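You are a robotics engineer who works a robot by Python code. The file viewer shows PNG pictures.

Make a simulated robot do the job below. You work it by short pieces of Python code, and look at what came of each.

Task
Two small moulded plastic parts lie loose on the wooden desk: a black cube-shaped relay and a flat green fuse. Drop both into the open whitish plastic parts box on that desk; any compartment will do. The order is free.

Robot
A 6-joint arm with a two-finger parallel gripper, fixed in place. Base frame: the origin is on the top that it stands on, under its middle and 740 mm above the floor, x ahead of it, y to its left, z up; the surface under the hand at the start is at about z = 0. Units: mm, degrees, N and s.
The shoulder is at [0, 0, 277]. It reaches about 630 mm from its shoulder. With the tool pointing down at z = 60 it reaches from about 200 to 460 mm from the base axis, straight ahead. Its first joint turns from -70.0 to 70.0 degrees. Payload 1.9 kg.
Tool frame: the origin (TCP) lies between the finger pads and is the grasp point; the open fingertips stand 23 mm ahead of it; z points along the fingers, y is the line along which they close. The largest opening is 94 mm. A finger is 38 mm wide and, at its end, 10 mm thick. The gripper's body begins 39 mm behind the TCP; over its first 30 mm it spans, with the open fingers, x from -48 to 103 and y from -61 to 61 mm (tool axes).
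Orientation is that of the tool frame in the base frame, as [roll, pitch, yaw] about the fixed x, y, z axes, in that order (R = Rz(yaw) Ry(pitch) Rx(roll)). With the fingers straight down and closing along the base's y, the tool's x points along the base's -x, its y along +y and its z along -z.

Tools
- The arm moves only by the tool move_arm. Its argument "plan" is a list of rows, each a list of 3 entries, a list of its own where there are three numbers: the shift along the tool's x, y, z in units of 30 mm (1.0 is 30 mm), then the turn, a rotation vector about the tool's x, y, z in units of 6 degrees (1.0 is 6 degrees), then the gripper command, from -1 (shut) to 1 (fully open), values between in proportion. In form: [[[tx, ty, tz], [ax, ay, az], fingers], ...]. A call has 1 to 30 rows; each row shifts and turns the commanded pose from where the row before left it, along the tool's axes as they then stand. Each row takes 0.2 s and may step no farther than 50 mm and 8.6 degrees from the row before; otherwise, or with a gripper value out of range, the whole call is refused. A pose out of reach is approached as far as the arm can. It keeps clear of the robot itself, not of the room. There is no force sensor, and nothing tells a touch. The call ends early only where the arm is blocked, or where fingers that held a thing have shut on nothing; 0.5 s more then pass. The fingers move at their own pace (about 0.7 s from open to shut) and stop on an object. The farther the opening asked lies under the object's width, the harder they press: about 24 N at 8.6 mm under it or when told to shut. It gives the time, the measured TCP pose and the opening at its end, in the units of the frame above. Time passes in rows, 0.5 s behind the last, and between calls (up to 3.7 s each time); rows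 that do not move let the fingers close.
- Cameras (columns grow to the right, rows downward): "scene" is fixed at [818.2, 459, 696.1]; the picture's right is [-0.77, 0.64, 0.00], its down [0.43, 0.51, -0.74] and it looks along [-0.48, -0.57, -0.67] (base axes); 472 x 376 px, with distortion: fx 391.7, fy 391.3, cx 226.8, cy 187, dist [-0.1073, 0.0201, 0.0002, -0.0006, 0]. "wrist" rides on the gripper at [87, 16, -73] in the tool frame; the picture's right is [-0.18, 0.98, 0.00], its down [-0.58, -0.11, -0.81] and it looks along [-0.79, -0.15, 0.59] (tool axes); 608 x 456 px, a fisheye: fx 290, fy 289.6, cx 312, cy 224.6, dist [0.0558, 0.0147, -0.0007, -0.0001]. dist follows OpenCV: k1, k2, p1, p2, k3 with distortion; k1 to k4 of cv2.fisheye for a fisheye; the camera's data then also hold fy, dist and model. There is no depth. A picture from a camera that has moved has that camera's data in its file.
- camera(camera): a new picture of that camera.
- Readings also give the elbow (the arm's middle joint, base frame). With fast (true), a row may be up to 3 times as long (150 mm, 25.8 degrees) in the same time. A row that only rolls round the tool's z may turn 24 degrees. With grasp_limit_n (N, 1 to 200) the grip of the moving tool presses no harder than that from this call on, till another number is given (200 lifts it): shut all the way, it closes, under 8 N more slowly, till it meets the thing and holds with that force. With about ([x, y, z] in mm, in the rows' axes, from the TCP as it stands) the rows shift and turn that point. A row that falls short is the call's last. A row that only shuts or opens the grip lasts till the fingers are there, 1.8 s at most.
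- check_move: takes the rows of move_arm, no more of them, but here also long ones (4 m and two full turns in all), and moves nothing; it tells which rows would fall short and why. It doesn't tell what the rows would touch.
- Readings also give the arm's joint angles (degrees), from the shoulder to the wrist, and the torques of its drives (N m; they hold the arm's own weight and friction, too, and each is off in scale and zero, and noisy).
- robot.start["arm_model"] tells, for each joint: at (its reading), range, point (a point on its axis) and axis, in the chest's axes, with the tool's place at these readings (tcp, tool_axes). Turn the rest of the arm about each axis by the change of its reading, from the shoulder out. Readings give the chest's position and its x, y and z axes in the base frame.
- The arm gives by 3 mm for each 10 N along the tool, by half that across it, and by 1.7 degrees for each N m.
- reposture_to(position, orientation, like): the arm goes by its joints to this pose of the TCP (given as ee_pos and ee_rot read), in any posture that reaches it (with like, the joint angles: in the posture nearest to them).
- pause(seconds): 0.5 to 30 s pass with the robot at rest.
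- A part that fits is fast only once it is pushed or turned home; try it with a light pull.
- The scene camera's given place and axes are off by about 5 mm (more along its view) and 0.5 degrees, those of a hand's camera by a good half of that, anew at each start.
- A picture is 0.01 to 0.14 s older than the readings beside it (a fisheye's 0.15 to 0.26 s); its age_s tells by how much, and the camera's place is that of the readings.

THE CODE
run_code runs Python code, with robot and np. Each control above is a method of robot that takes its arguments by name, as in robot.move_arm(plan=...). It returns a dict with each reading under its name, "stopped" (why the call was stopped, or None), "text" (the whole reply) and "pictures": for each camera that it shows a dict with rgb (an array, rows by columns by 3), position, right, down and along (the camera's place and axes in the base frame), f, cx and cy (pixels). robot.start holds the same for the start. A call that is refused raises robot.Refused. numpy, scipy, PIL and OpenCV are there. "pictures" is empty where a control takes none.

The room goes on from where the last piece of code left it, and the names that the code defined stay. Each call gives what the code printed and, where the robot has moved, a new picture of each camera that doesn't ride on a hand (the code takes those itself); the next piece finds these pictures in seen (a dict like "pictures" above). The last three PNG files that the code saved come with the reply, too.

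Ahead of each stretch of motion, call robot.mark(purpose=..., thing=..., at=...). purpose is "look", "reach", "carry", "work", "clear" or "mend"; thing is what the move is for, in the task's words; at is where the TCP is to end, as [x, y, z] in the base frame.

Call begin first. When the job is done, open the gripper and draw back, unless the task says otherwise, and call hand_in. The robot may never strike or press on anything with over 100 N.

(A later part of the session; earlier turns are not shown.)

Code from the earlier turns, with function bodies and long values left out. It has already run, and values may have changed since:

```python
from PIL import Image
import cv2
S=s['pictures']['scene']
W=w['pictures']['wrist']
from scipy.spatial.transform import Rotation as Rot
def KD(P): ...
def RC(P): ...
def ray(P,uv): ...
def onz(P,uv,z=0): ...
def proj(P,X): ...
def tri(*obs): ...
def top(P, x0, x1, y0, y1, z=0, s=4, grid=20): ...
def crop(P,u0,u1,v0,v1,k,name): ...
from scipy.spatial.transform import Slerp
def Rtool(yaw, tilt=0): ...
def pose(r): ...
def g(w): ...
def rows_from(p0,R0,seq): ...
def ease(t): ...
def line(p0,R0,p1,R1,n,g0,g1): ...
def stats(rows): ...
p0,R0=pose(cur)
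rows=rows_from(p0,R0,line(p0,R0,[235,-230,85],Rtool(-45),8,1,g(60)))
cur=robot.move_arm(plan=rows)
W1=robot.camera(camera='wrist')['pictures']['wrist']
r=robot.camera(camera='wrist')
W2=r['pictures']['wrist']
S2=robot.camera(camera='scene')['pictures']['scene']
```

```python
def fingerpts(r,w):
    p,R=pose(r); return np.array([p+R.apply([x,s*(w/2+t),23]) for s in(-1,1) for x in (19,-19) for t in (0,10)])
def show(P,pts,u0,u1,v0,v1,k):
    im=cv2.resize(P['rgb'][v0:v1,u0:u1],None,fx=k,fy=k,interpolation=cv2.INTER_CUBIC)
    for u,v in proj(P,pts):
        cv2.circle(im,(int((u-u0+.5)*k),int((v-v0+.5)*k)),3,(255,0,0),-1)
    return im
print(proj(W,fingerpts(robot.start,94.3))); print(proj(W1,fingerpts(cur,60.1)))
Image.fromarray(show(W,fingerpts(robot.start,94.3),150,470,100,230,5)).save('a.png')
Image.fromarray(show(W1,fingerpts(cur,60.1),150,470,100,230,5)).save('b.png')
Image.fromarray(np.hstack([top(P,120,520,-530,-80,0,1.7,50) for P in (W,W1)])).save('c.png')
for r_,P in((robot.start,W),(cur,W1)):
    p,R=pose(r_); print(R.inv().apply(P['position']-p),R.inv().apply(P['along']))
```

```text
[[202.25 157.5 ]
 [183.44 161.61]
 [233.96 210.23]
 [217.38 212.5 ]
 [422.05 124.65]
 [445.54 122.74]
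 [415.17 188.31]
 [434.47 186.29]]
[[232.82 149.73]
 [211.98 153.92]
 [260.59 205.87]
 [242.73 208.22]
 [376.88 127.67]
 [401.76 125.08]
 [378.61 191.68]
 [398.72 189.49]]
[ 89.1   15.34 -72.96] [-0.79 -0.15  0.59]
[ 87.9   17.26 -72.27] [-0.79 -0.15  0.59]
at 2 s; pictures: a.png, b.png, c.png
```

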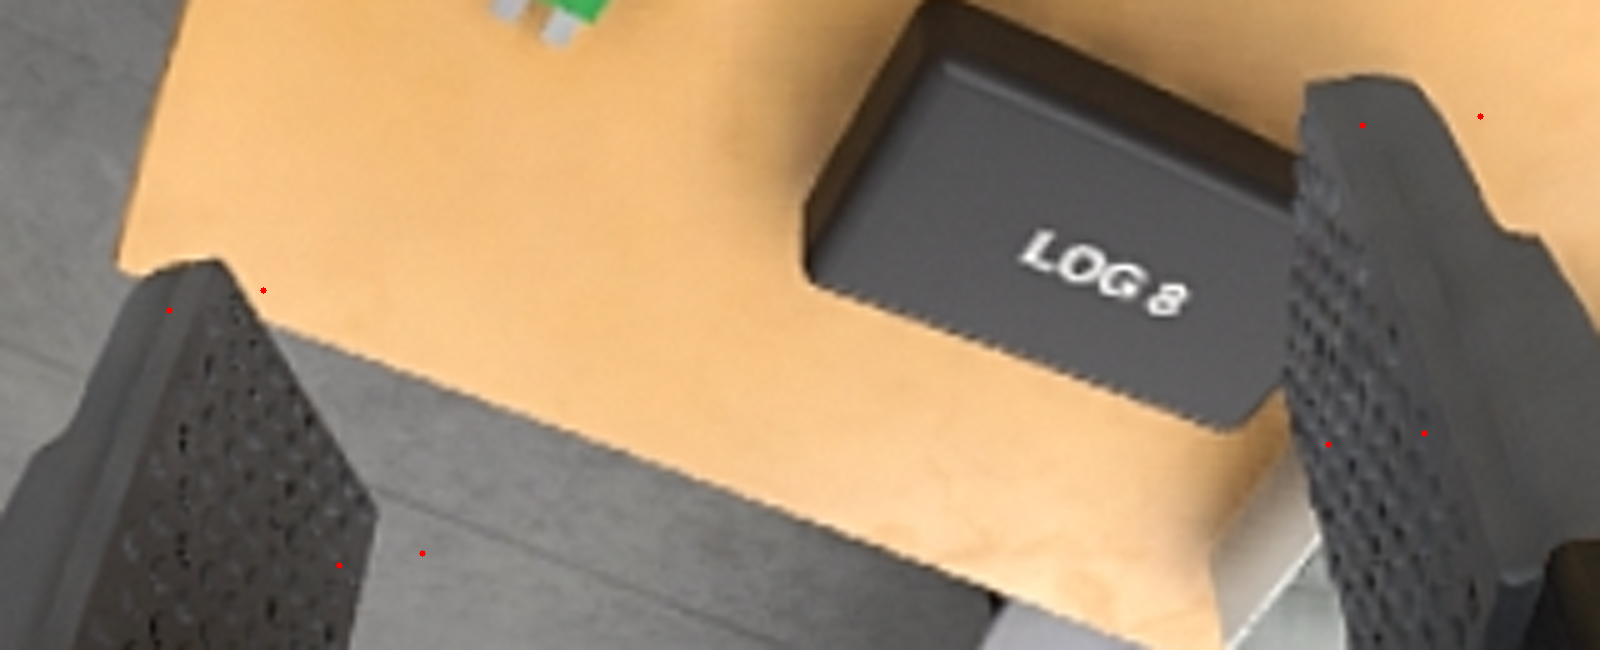

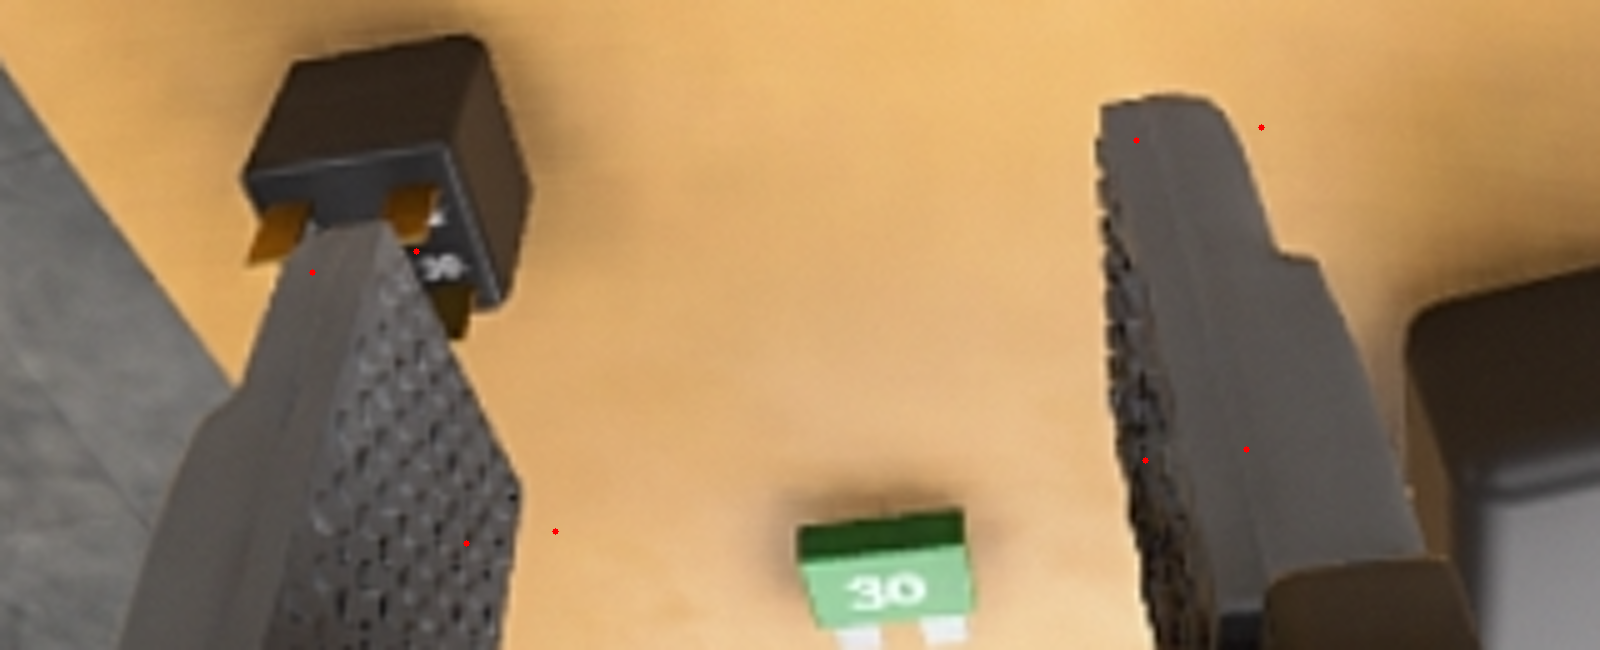

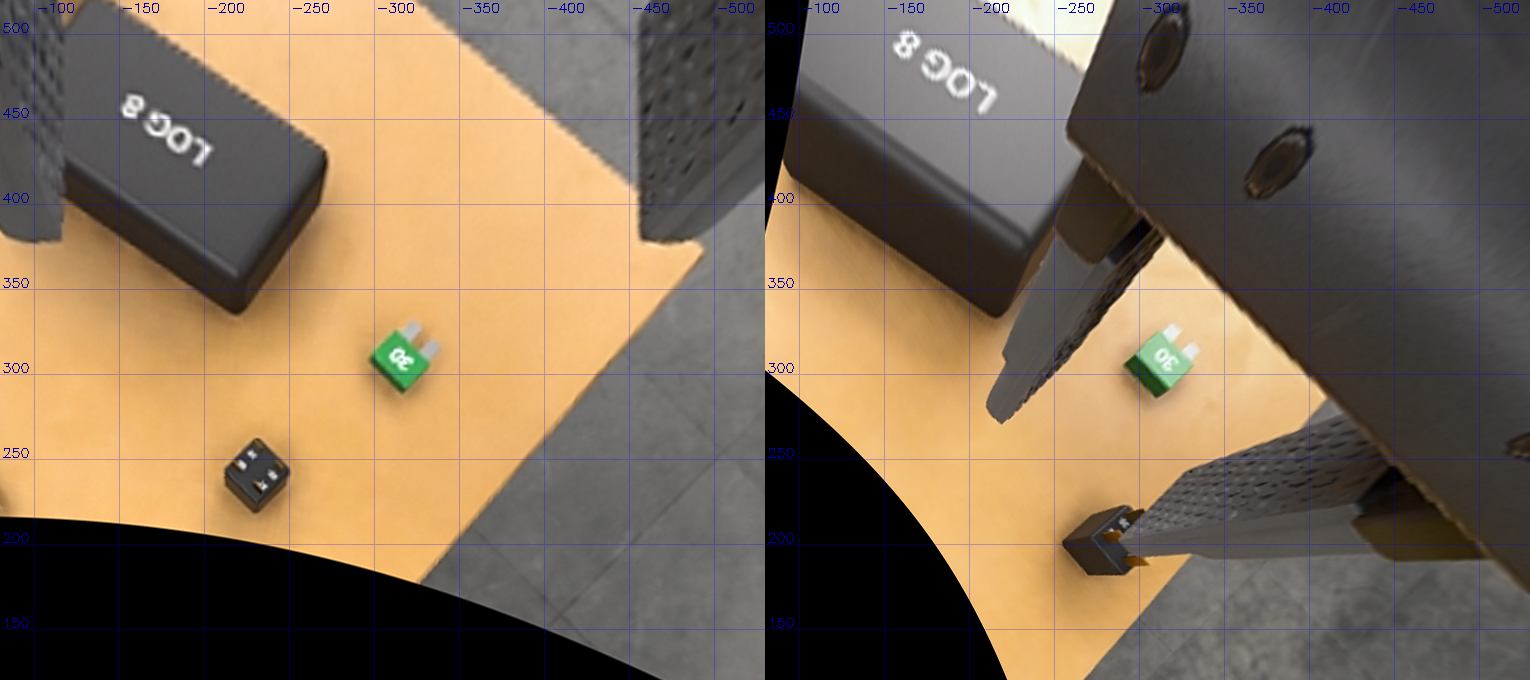

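```python
from scipy.optimize import least_squares
p,R=pose(cur); Rct0=Rot.from_matrix(R.inv().as_matrix()@RC(W1).T)
p,R=pose(robot.start); Rct00=Rot.from_matrix(R.inv().as_matrix()@RC(W).T)
print((Rct0.inv()*Rct00).as_rotvec(degrees=True))
Rct0=Rot.concatenate([Rct0,Rct00]).mean()
def mk(P,pos,Rm):
    Q=dict(P); M=Rm.as_matrix(); Q['position']=np.array(pos); Q['right'],Q['down'],Q['along']=M.T; return Q
fo=[([19,-47.15,23],(193.3,151.3)),([-19,-47.15,23],(225.1,201.9)),([19,47.15,23],(410.5,116.7)),
    ([19,-30.05,23],(226.5,143.5)),([-19,-30.05,23],(254.3,197.1)),([19,30.05,23],(369.7,120.7))]
def res(x):
    Q=mk(W,np.array([87,16,-73])+x[:3],Rct0*Rot.from_rotvec(x[3:6],degrees=True))
    e=[(proj(Q,X)[0]-uv)/0.7 for X,uv in fo]
    return np.concatenate(e+[x[:3]/3,x[3:6]/0.3])
o=least_squares(res,np.zeros(6)); print(o.x,o.fun)
def cal(P,x=None):
    x=XC if x is None else x
    Rc=Rot.from_matrix(RC(P).T); Rt=Rc*Rct0.inv()
    return mk(P,P['position']+Rt.apply(x[:3]),Rc*Rot.from_rotvec(x[3:6],degrees=True))
def tcp_from_cam(P):
    Rc=Rot.from_matrix(RC(P).T); Rt=Rc*Rct0.inv(); return P['position']-Rt.apply([87,16,-73])
XC=o.x
print(tcp_from_cam(W),tcp_from_cam(W1))
am=robot.start['arm_model']
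def fk(q):
    T=np.eye(4)
    for a0,a,pt,ax in zip(am['at'],q,am['point'],am['axis']):
        ax=np.array(ax,float)
        if not ax.any(): continue
        M=Rot.from_rotvec(ax/np.linalg.norm(ax)*(a-a0),degrees=True).as_matrix(); J=np.eye(4); J[:3,:3]=M; J[:3,3]=pt-M@pt; T=T@J
    return T[:3,:3]@am['tcp']+T[:3,3]+[0,0,277]
print(fk(robot.start['joint angles']),fk(cur['joint angles']))
Image.fromarray(np.hstack([top(cal(P),270,340,-350,-280,8,9,10) for P in (W,W1)])).save('a.png')
Image.fromarray(np.hstack([top(cal(W1),165,235,-305,-235,z,9,10) for z in (0,24)])).save('b.png')
Image.fromarray(np.hstack([top(P,380,450,-220,-150,36,7,10) for P in (cal(W),cal(W1),S)])).save('c.png')
```

```text
[0.05 0.17 0.11]
[ 0.22  3.6  -2.12 -0.5   0.23 -0.17] [-0.53 -1.9   0.46  1.53  0.12 -0.31  0.8  -1.1   1.02  2.59 -1.48 -0.11
  0.07  1.2  -0.71 -1.67  0.77 -0.57]
[ 221.3  -231.28  283.41] [ 233.03 -228.09   83.71]
[ 223.08 -231.72  283.17] [ 233.71 -229.13   84.84]
at 2 s; pictures: a.png, b.png, c.png
```

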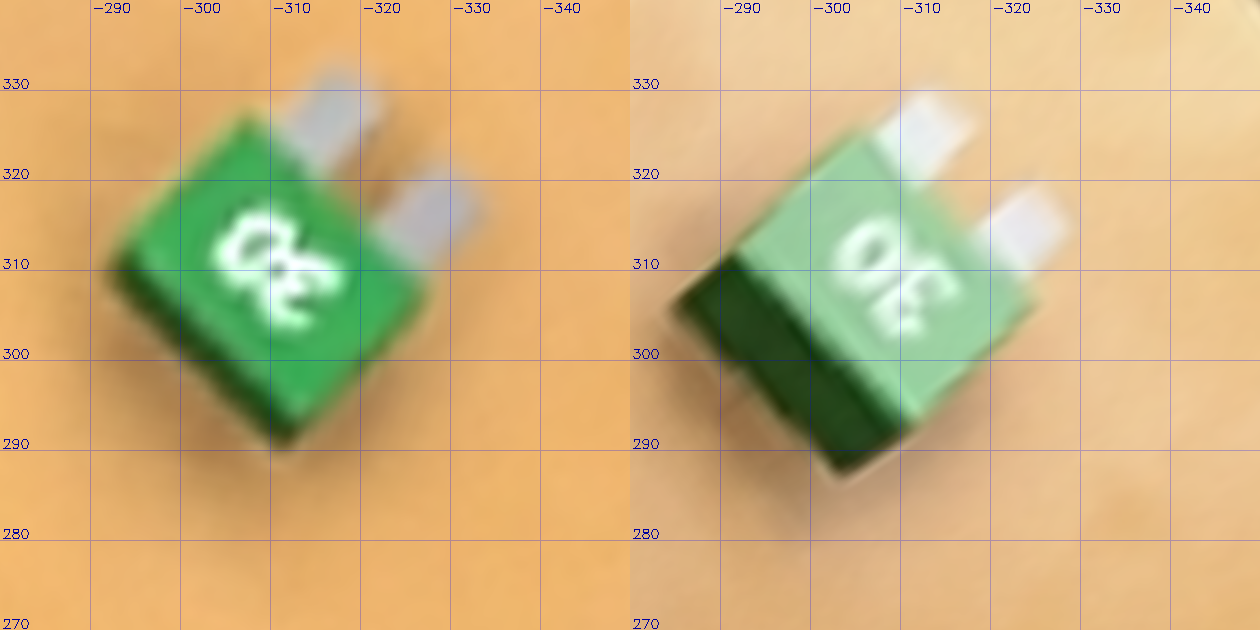

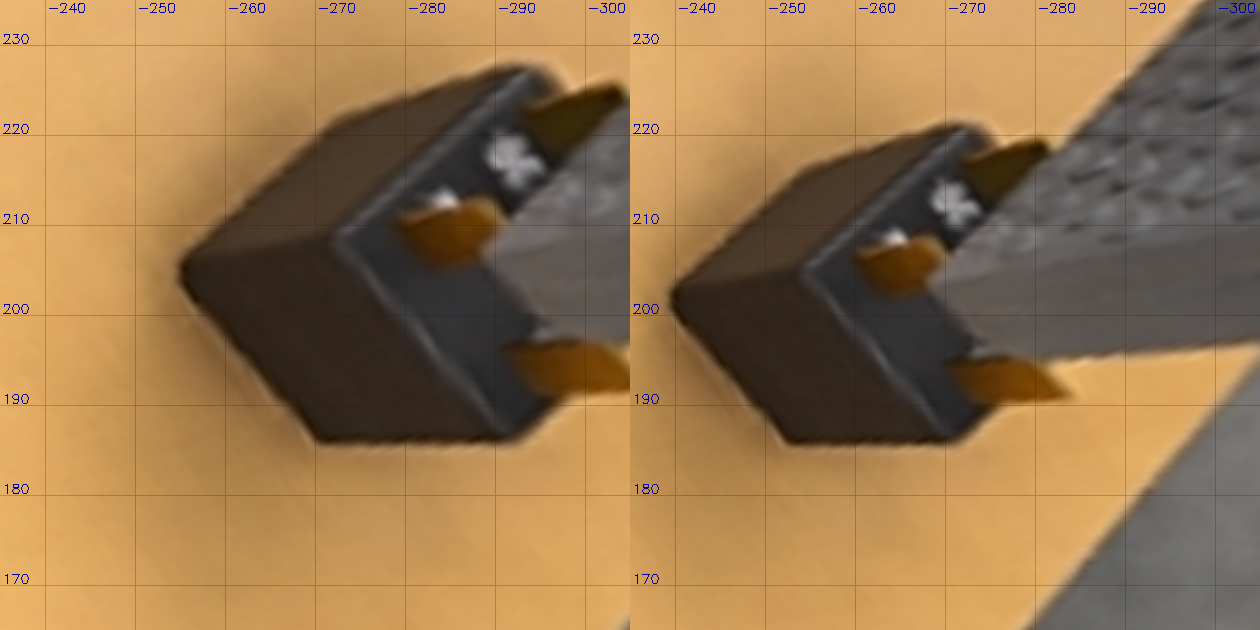

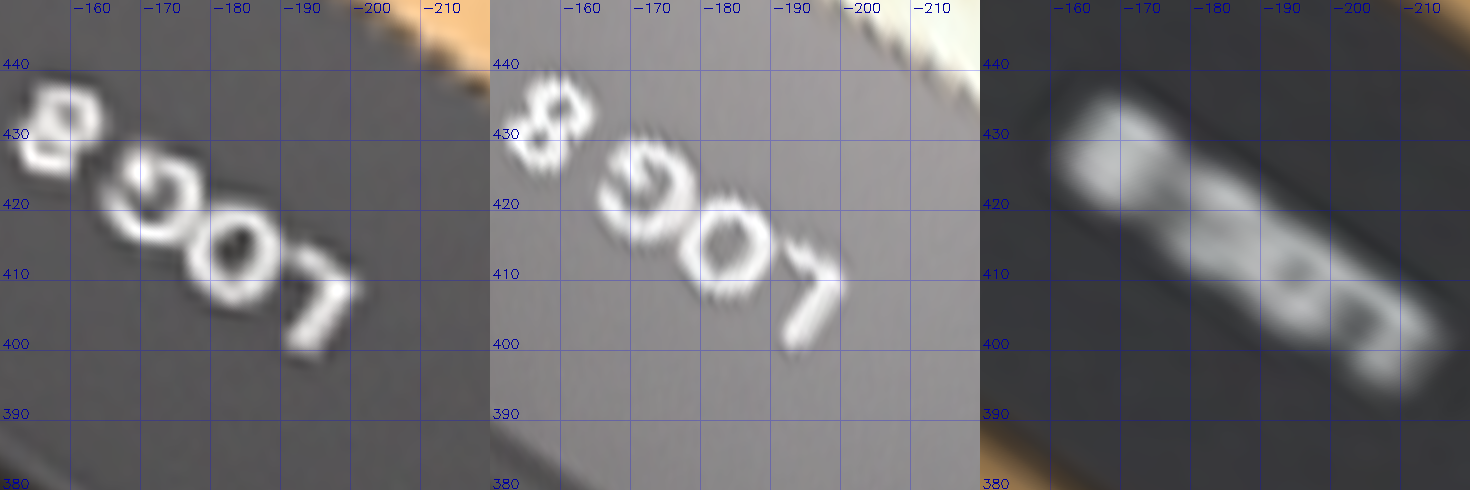

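```python
from math import comb
def bez(pts,t):
    pts=np.array(pts,float);n=len(pts)-1
    return sum(comb(n,i)*t**i*(1-t)**(n-i)*pts[i] for i in range(n+1))
def curve(pts,R0,R1,n,g0,g1,ra=0,rb=1,ga=0,gb=1):
    ts=np.linspace(0,1,400);X=np.array([bez(pts,t) for t in ts]);L=np.r_[0,np.cumsum(np.linalg.norm(np.diff(X,axis=0),axis=1))];L/=L[-1]
    sl=Slerp([0,1],Rot.concatenate([R0,R1]));out=[]
    for i in range(1,n+1):
        u=i/n; t=np.interp(ease(u),L,ts)
        out.append((bez(pts,t),sl(np.clip(ease(np.clip((u-ra)/(rb-ra),0,1)),0,1)),g0+(g1-g0)*np.clip((u-ga)/(gb-ga),0,1)))
    return out
p0=np.array([233.5,-229.2,84.4]);R0=Rtool(-45)
T=np.array([204.2,-272.9,30])
seq=curve([p0,[T[0],T[1],86],[T[0],T[1],76],T],R0,Rtool(-49),7,g(60),g(60),0,0.6)
print(np.array([s[0] for s in seq]))
rows=rows_from(p0,R0,seq); print(stats(rows)); c=robot.check_move(plan=rows)['text']; print(c)
assert 'every row' in c
robot.mark(purpose='reach',thing='black relay',at=T.tolist())
cur=robot.move_arm(plan=rows); print(cur['text'],fk(cur['joint angles']))
W3=robot.camera(camera='wrist')['pictures']['wrist']; print(tcp_from_cam(W3))
Image.fromarray(W3['rgb']).resize((1216,912),Image.LANCZOS).save('w.png')
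Image.fromarray(np.hstack([top(cal(W3),165,235,-305,-235,z,9,10) for z in (0,24)])).save('b.png')
```

```text
[[ 228.27 -237.     84.56]
 [ 220.75 -248.22   84.06]
 [ 212.08 -261.15   80.64]
 [ 205.9  -270.37   68.65]
 [ 204.41 -272.58   52.91]
 [ 204.21 -272.88   39.39]
 [ 204.2  -272.9    30.  ]]
(7, np.float64(16.335250059246178), np.float64(1.1510636000431922))
every row is in reach
time: 4.2
ee_pos: [204.7, -276.2, 57.8]
ee_rot: [-177.8, 0.0, 130.7]
gripper_width: 60.1
joint angles: [52.4, 57.6, 0.0, 95.9, -12.9, 30.8, -6.5]
joint torques: [-0.26, -6.52, -0.71, -0.81, 0.06, 0.04, -0.06]
elbow: [142.7, -179.4, 395.8]
joints allow a turn about the tool's z of: [180.0, -160.0]
chest position: [-0.6, 0.7, 277.7]
chest axes: [[1.0, 0.0, 0.0], [0.0, 1.0, 0.0], [0.0, 0.0, 1.0]]
stopped in row 7: the arm was blocked; the commanded pose is now the measured one [ 203.84 -275.52   57.35]
[ 204.17 -273.18   58.34]
at 4 s; pictures: scene, w.png, b.png
```

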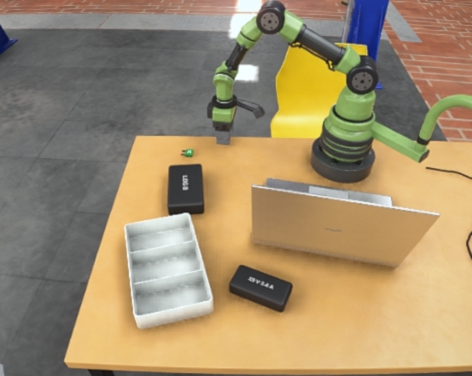

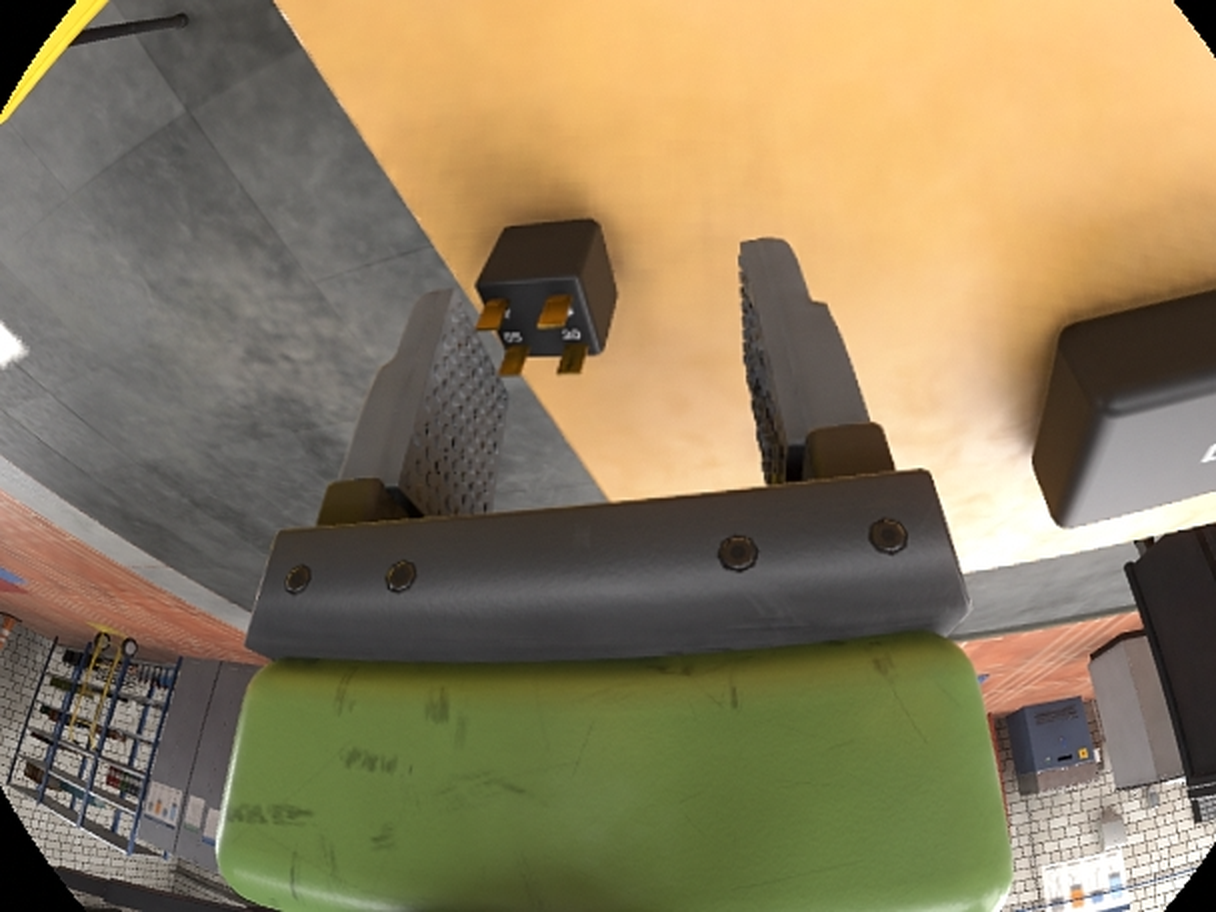

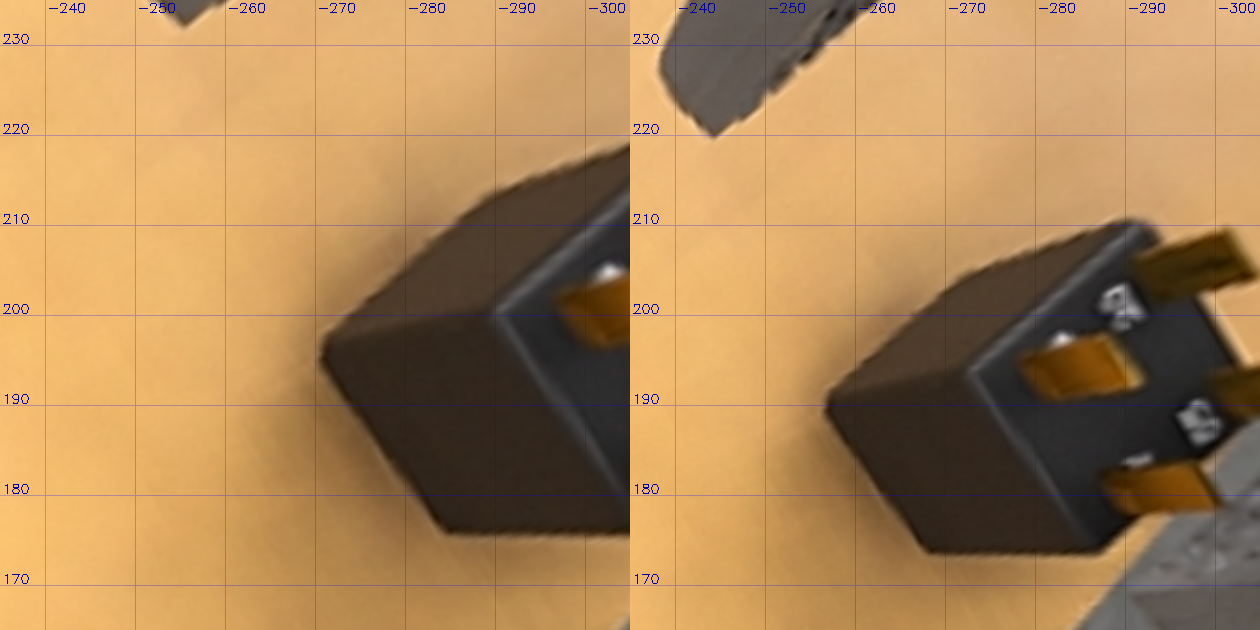

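```python
r=robot.camera(camera='wrist'); W4=r['pictures']['wrist']; print({k:v for k,v in r.items() if k!='pictures'}); print(tcp_from_cam(W4),W3['age_s'],W4['age_s'])
S4=robot.camera(camera='scene')['pictures']['scene']
Image.fromarray(np.hstack([top(cal(P),120,400,-400,-150,0,2.2,20) for P in (W1,W3,W4)])).save('a.png')
Image.fromarray(np.hstack([cv2.resize(P['rgb'][90:230,190:330],None,fx=6,fy=6,interpolation=cv2.INTER_CUBIC) for P in (W3,W4)])).save('b.png')
crop(S4,160,290,70,180,9,'c.png')
```

```text
{'stopped': None, 'text': 'taken', 'taken': ''}
[ 204.17 -273.18   58.34] 0.178 0.178
at 4 s; pictures: a.png, b.png, c.png
```

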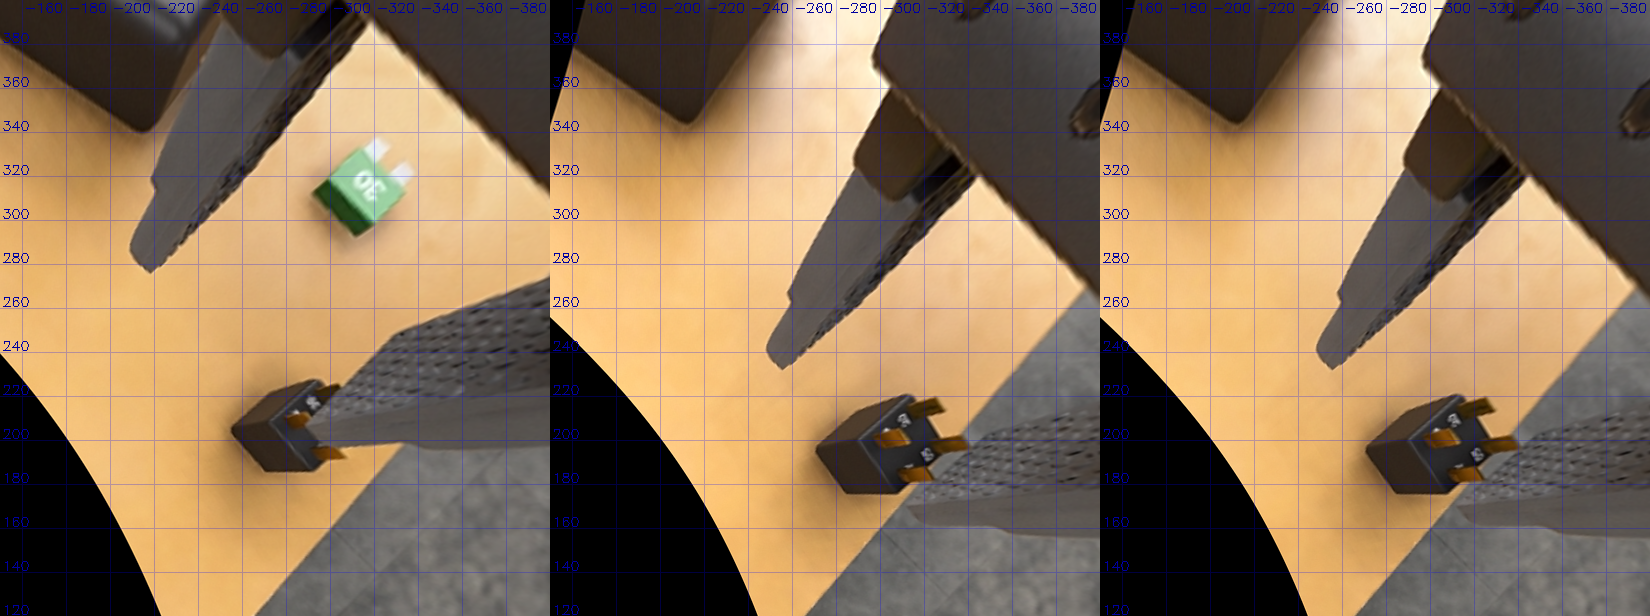

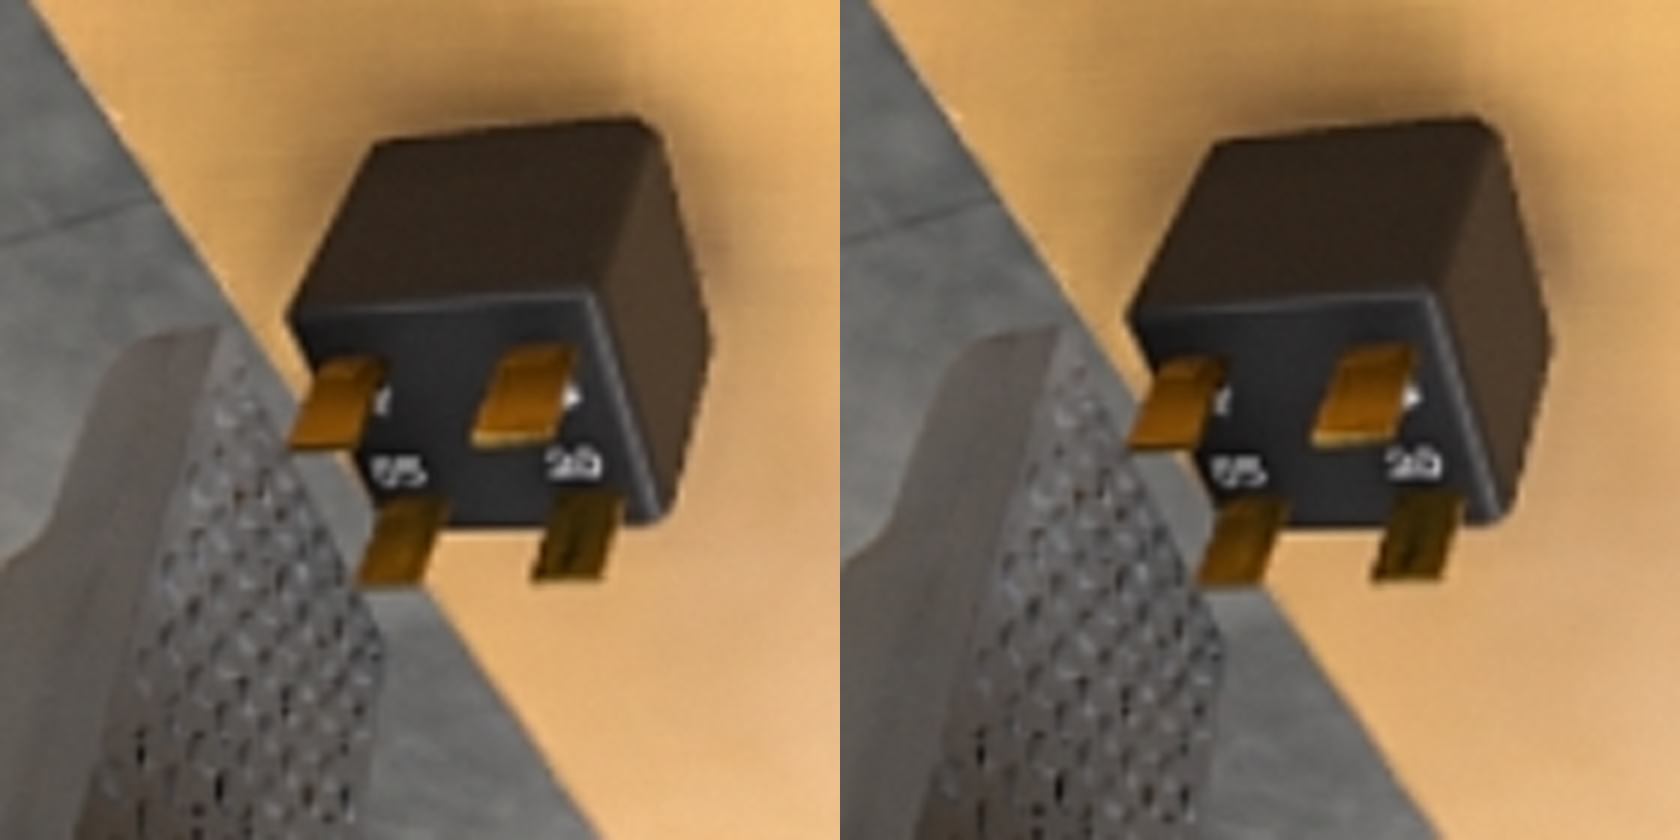

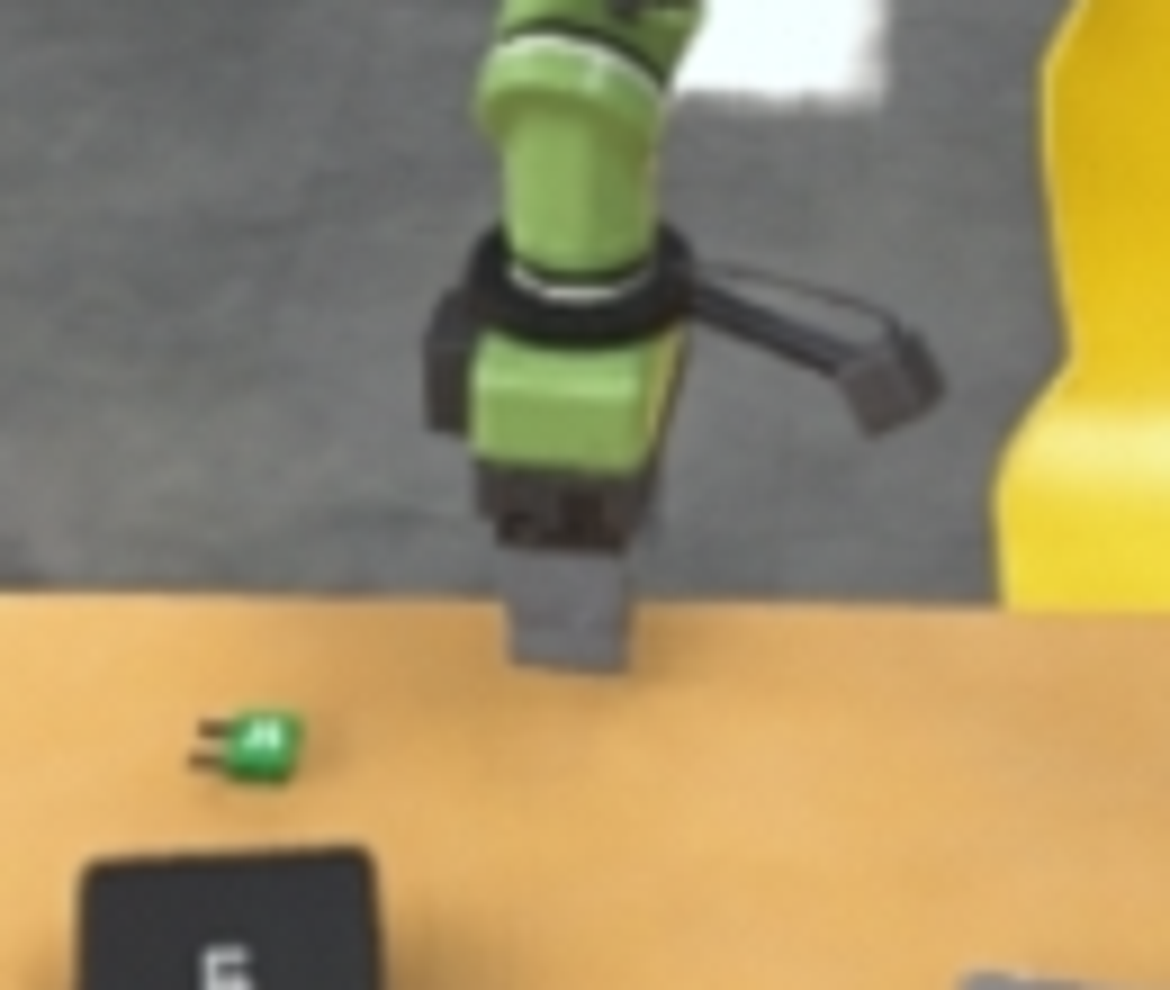

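```python
cur=robot.pause(seconds=0.5); print(cur['text'],fk(cur['joint angles']))
W5=robot.camera(camera='wrist')['pictures']['wrist']; print(tcp_from_cam(W5))
Image.fromarray(np.hstack([cv2.resize(P['rgb'][90:230,190:330],None,fx=6,fy=6,interpolation=cv2.INTER_CUBIC) for P in (W4,W5)])).save('b.png')
def camat(P,p,R):
    return mk(P,p+R.apply(np.array([87,16,-73])+XC[:3]),R*Rct0*Rot.from_rotvec(XC[3:6],degrees=True))
p,R=pose(cur)
Image.fromarray(np.hstack([top(camat(W5,p,R),155,225,-330,-260,z,9,10) for z in (0,24)])).save('a.png')
Image.fromarray(np.hstack([top(P,120,400,-400,-150,0,3,20) for P in (cal(W1),camat(W5,p,R))])).save('c.png')
print(fingerpts(cur,60))
```

```text
time: 4.9
ee_pos: [204.9, -275.6, 58.5]
ee_rot: [-178.7, -0.2, 131.1]
gripper_width: 60.0
joint angles: [52.8, 57.4, 0.0, 95.9, -10.5, 31.0, -9.4]
joint torques: [0.24, -8.14, -0.63, -0.61, 0.02, 0.03, 0.01]
elbow: [137.3, -184.6, 395.7]
chest position: [-0.6, 0.7, 277.7]
chest axes: [[1.0, 0.0, 0.0], [0.0, 1.0, 0.0], [0.0, 0.0, 1.0]] [ 204.48 -275.08   58.45]
[ 204.42 -273.56   60.59]
[[ 169.36 -281.28   36.25]
 [ 161.83 -287.86   36.48]
 [ 194.34 -309.92   36.12]
 [ 186.81 -316.49   36.35]
 [ 214.56 -241.85   34.89]
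 [ 222.1  -235.27   34.66]
 [ 239.54 -270.48   34.76]
 [ 247.08 -263.91   34.53]]
at 5 s; pictures: scene, b.png, a.png, c.png
```

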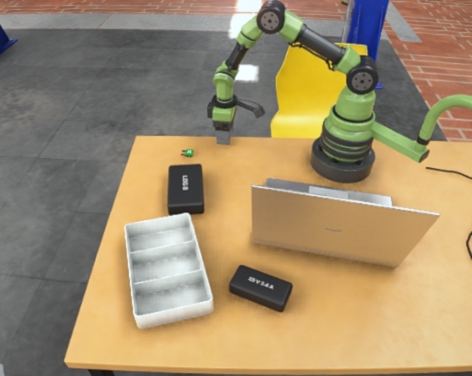

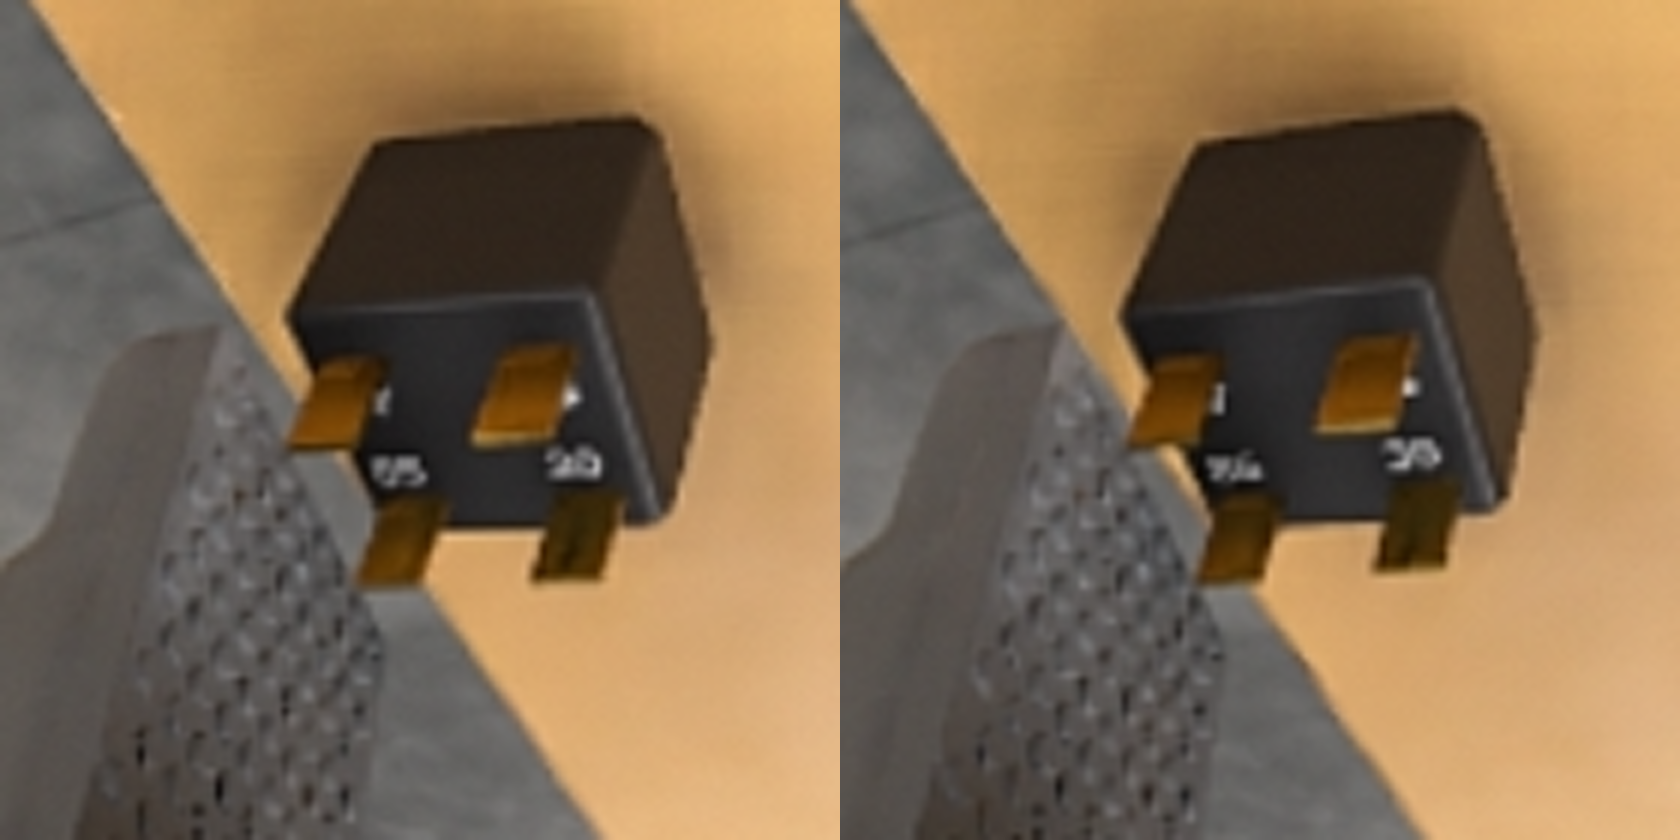

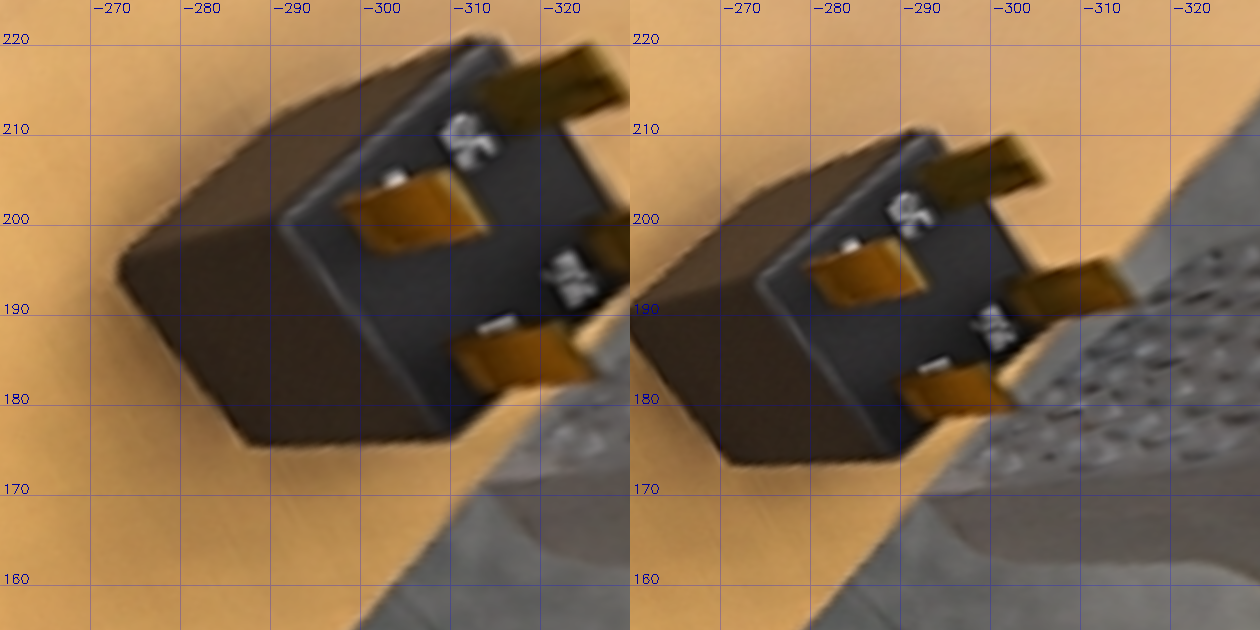

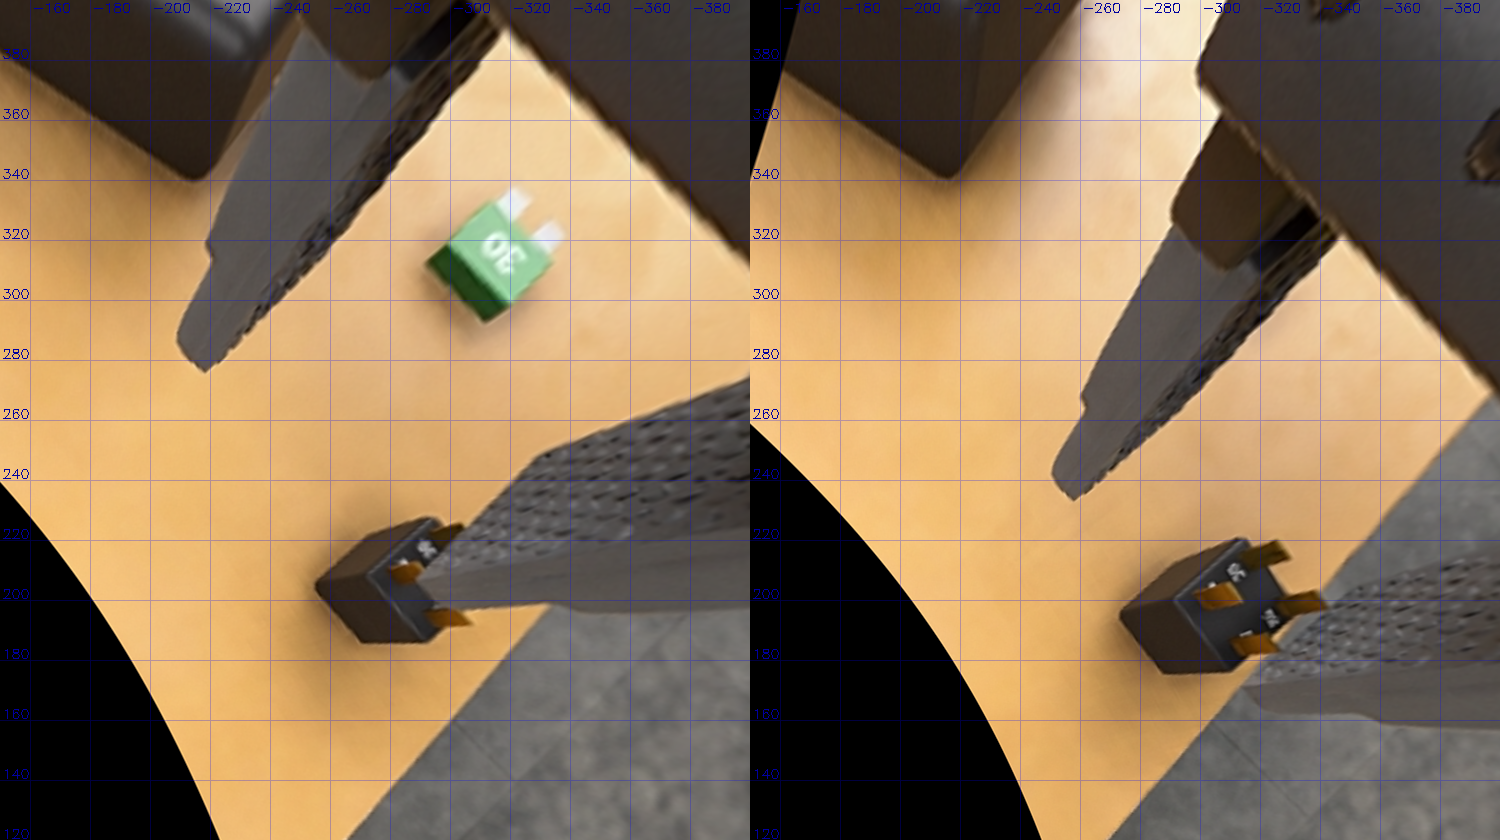

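```python
p0,R0=pose(cur)
T1=np.array([192.5,-291,60])
seq=curve([p0,p0+[0,0,10],T1+[0,0,8],T1],R0,Rtool(-52),5,g(60),g(60),0.2,1)
print(np.array([s[0] for s in seq]))
rows=rows_from(p0,R0,seq); c=robot.check_move(plan=rows)['text']; print(c)
assert 'every row' in c
robot.mark(purpose='mend',thing='black relay',at=T1.tolist())
cur=robot.move_arm(plan=rows); print(cur['text'],fk(cur['joint angles']))
W6=robot.camera(camera='wrist')['pictures']['wrist']; print(tcp_from_cam(W6))
p,R=pose(cur)
Image.fromarray(W6['rgb']).resize((1216,912),Image.LANCZOS).save('w.png')
Image.fromarray(np.hstack([top(camat(W6,p,R),155,225,-330,-260,z,9,10) for z in (0,24)])).save('a.png')
```

```text
[[ 204.15 -276.53   62.29]
 [ 201.05 -280.38   65.44]
 [ 196.95 -285.48   65.83]
 [ 193.55 -289.7    63.55]
 [ 192.5  -291.     60.  ]]
every row is in reach
time: 6.3
ee_pos: [192.2, -289.1, 61.1]
ee_rot: [179.5, 0.2, 128.0]
gripper_width: 60.2
joint angles: [56.7, 57.6, 0.0, 94.3, -7.2, 32.5, -13.9]
joint torques: [0.44, -8.05, -0.49, -1.06, 0.03, 0.18, 0.02]
elbow: [127.7, -194.2, 393.4]
joints allow a turn about the tool's z of: [180.0, -160.0]
chest position: [-0.6, 0.7, 277.7]
chest axes: [[1.0, 0.0, 0.0], [0.0, 1.0, 0.0], [0.0, 0.0, 1.0]] [ 192.04 -289.67   60.42]
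[ 191.84 -288.07   60.75]
at 6 s; pictures: scene, w.png, a.png
```

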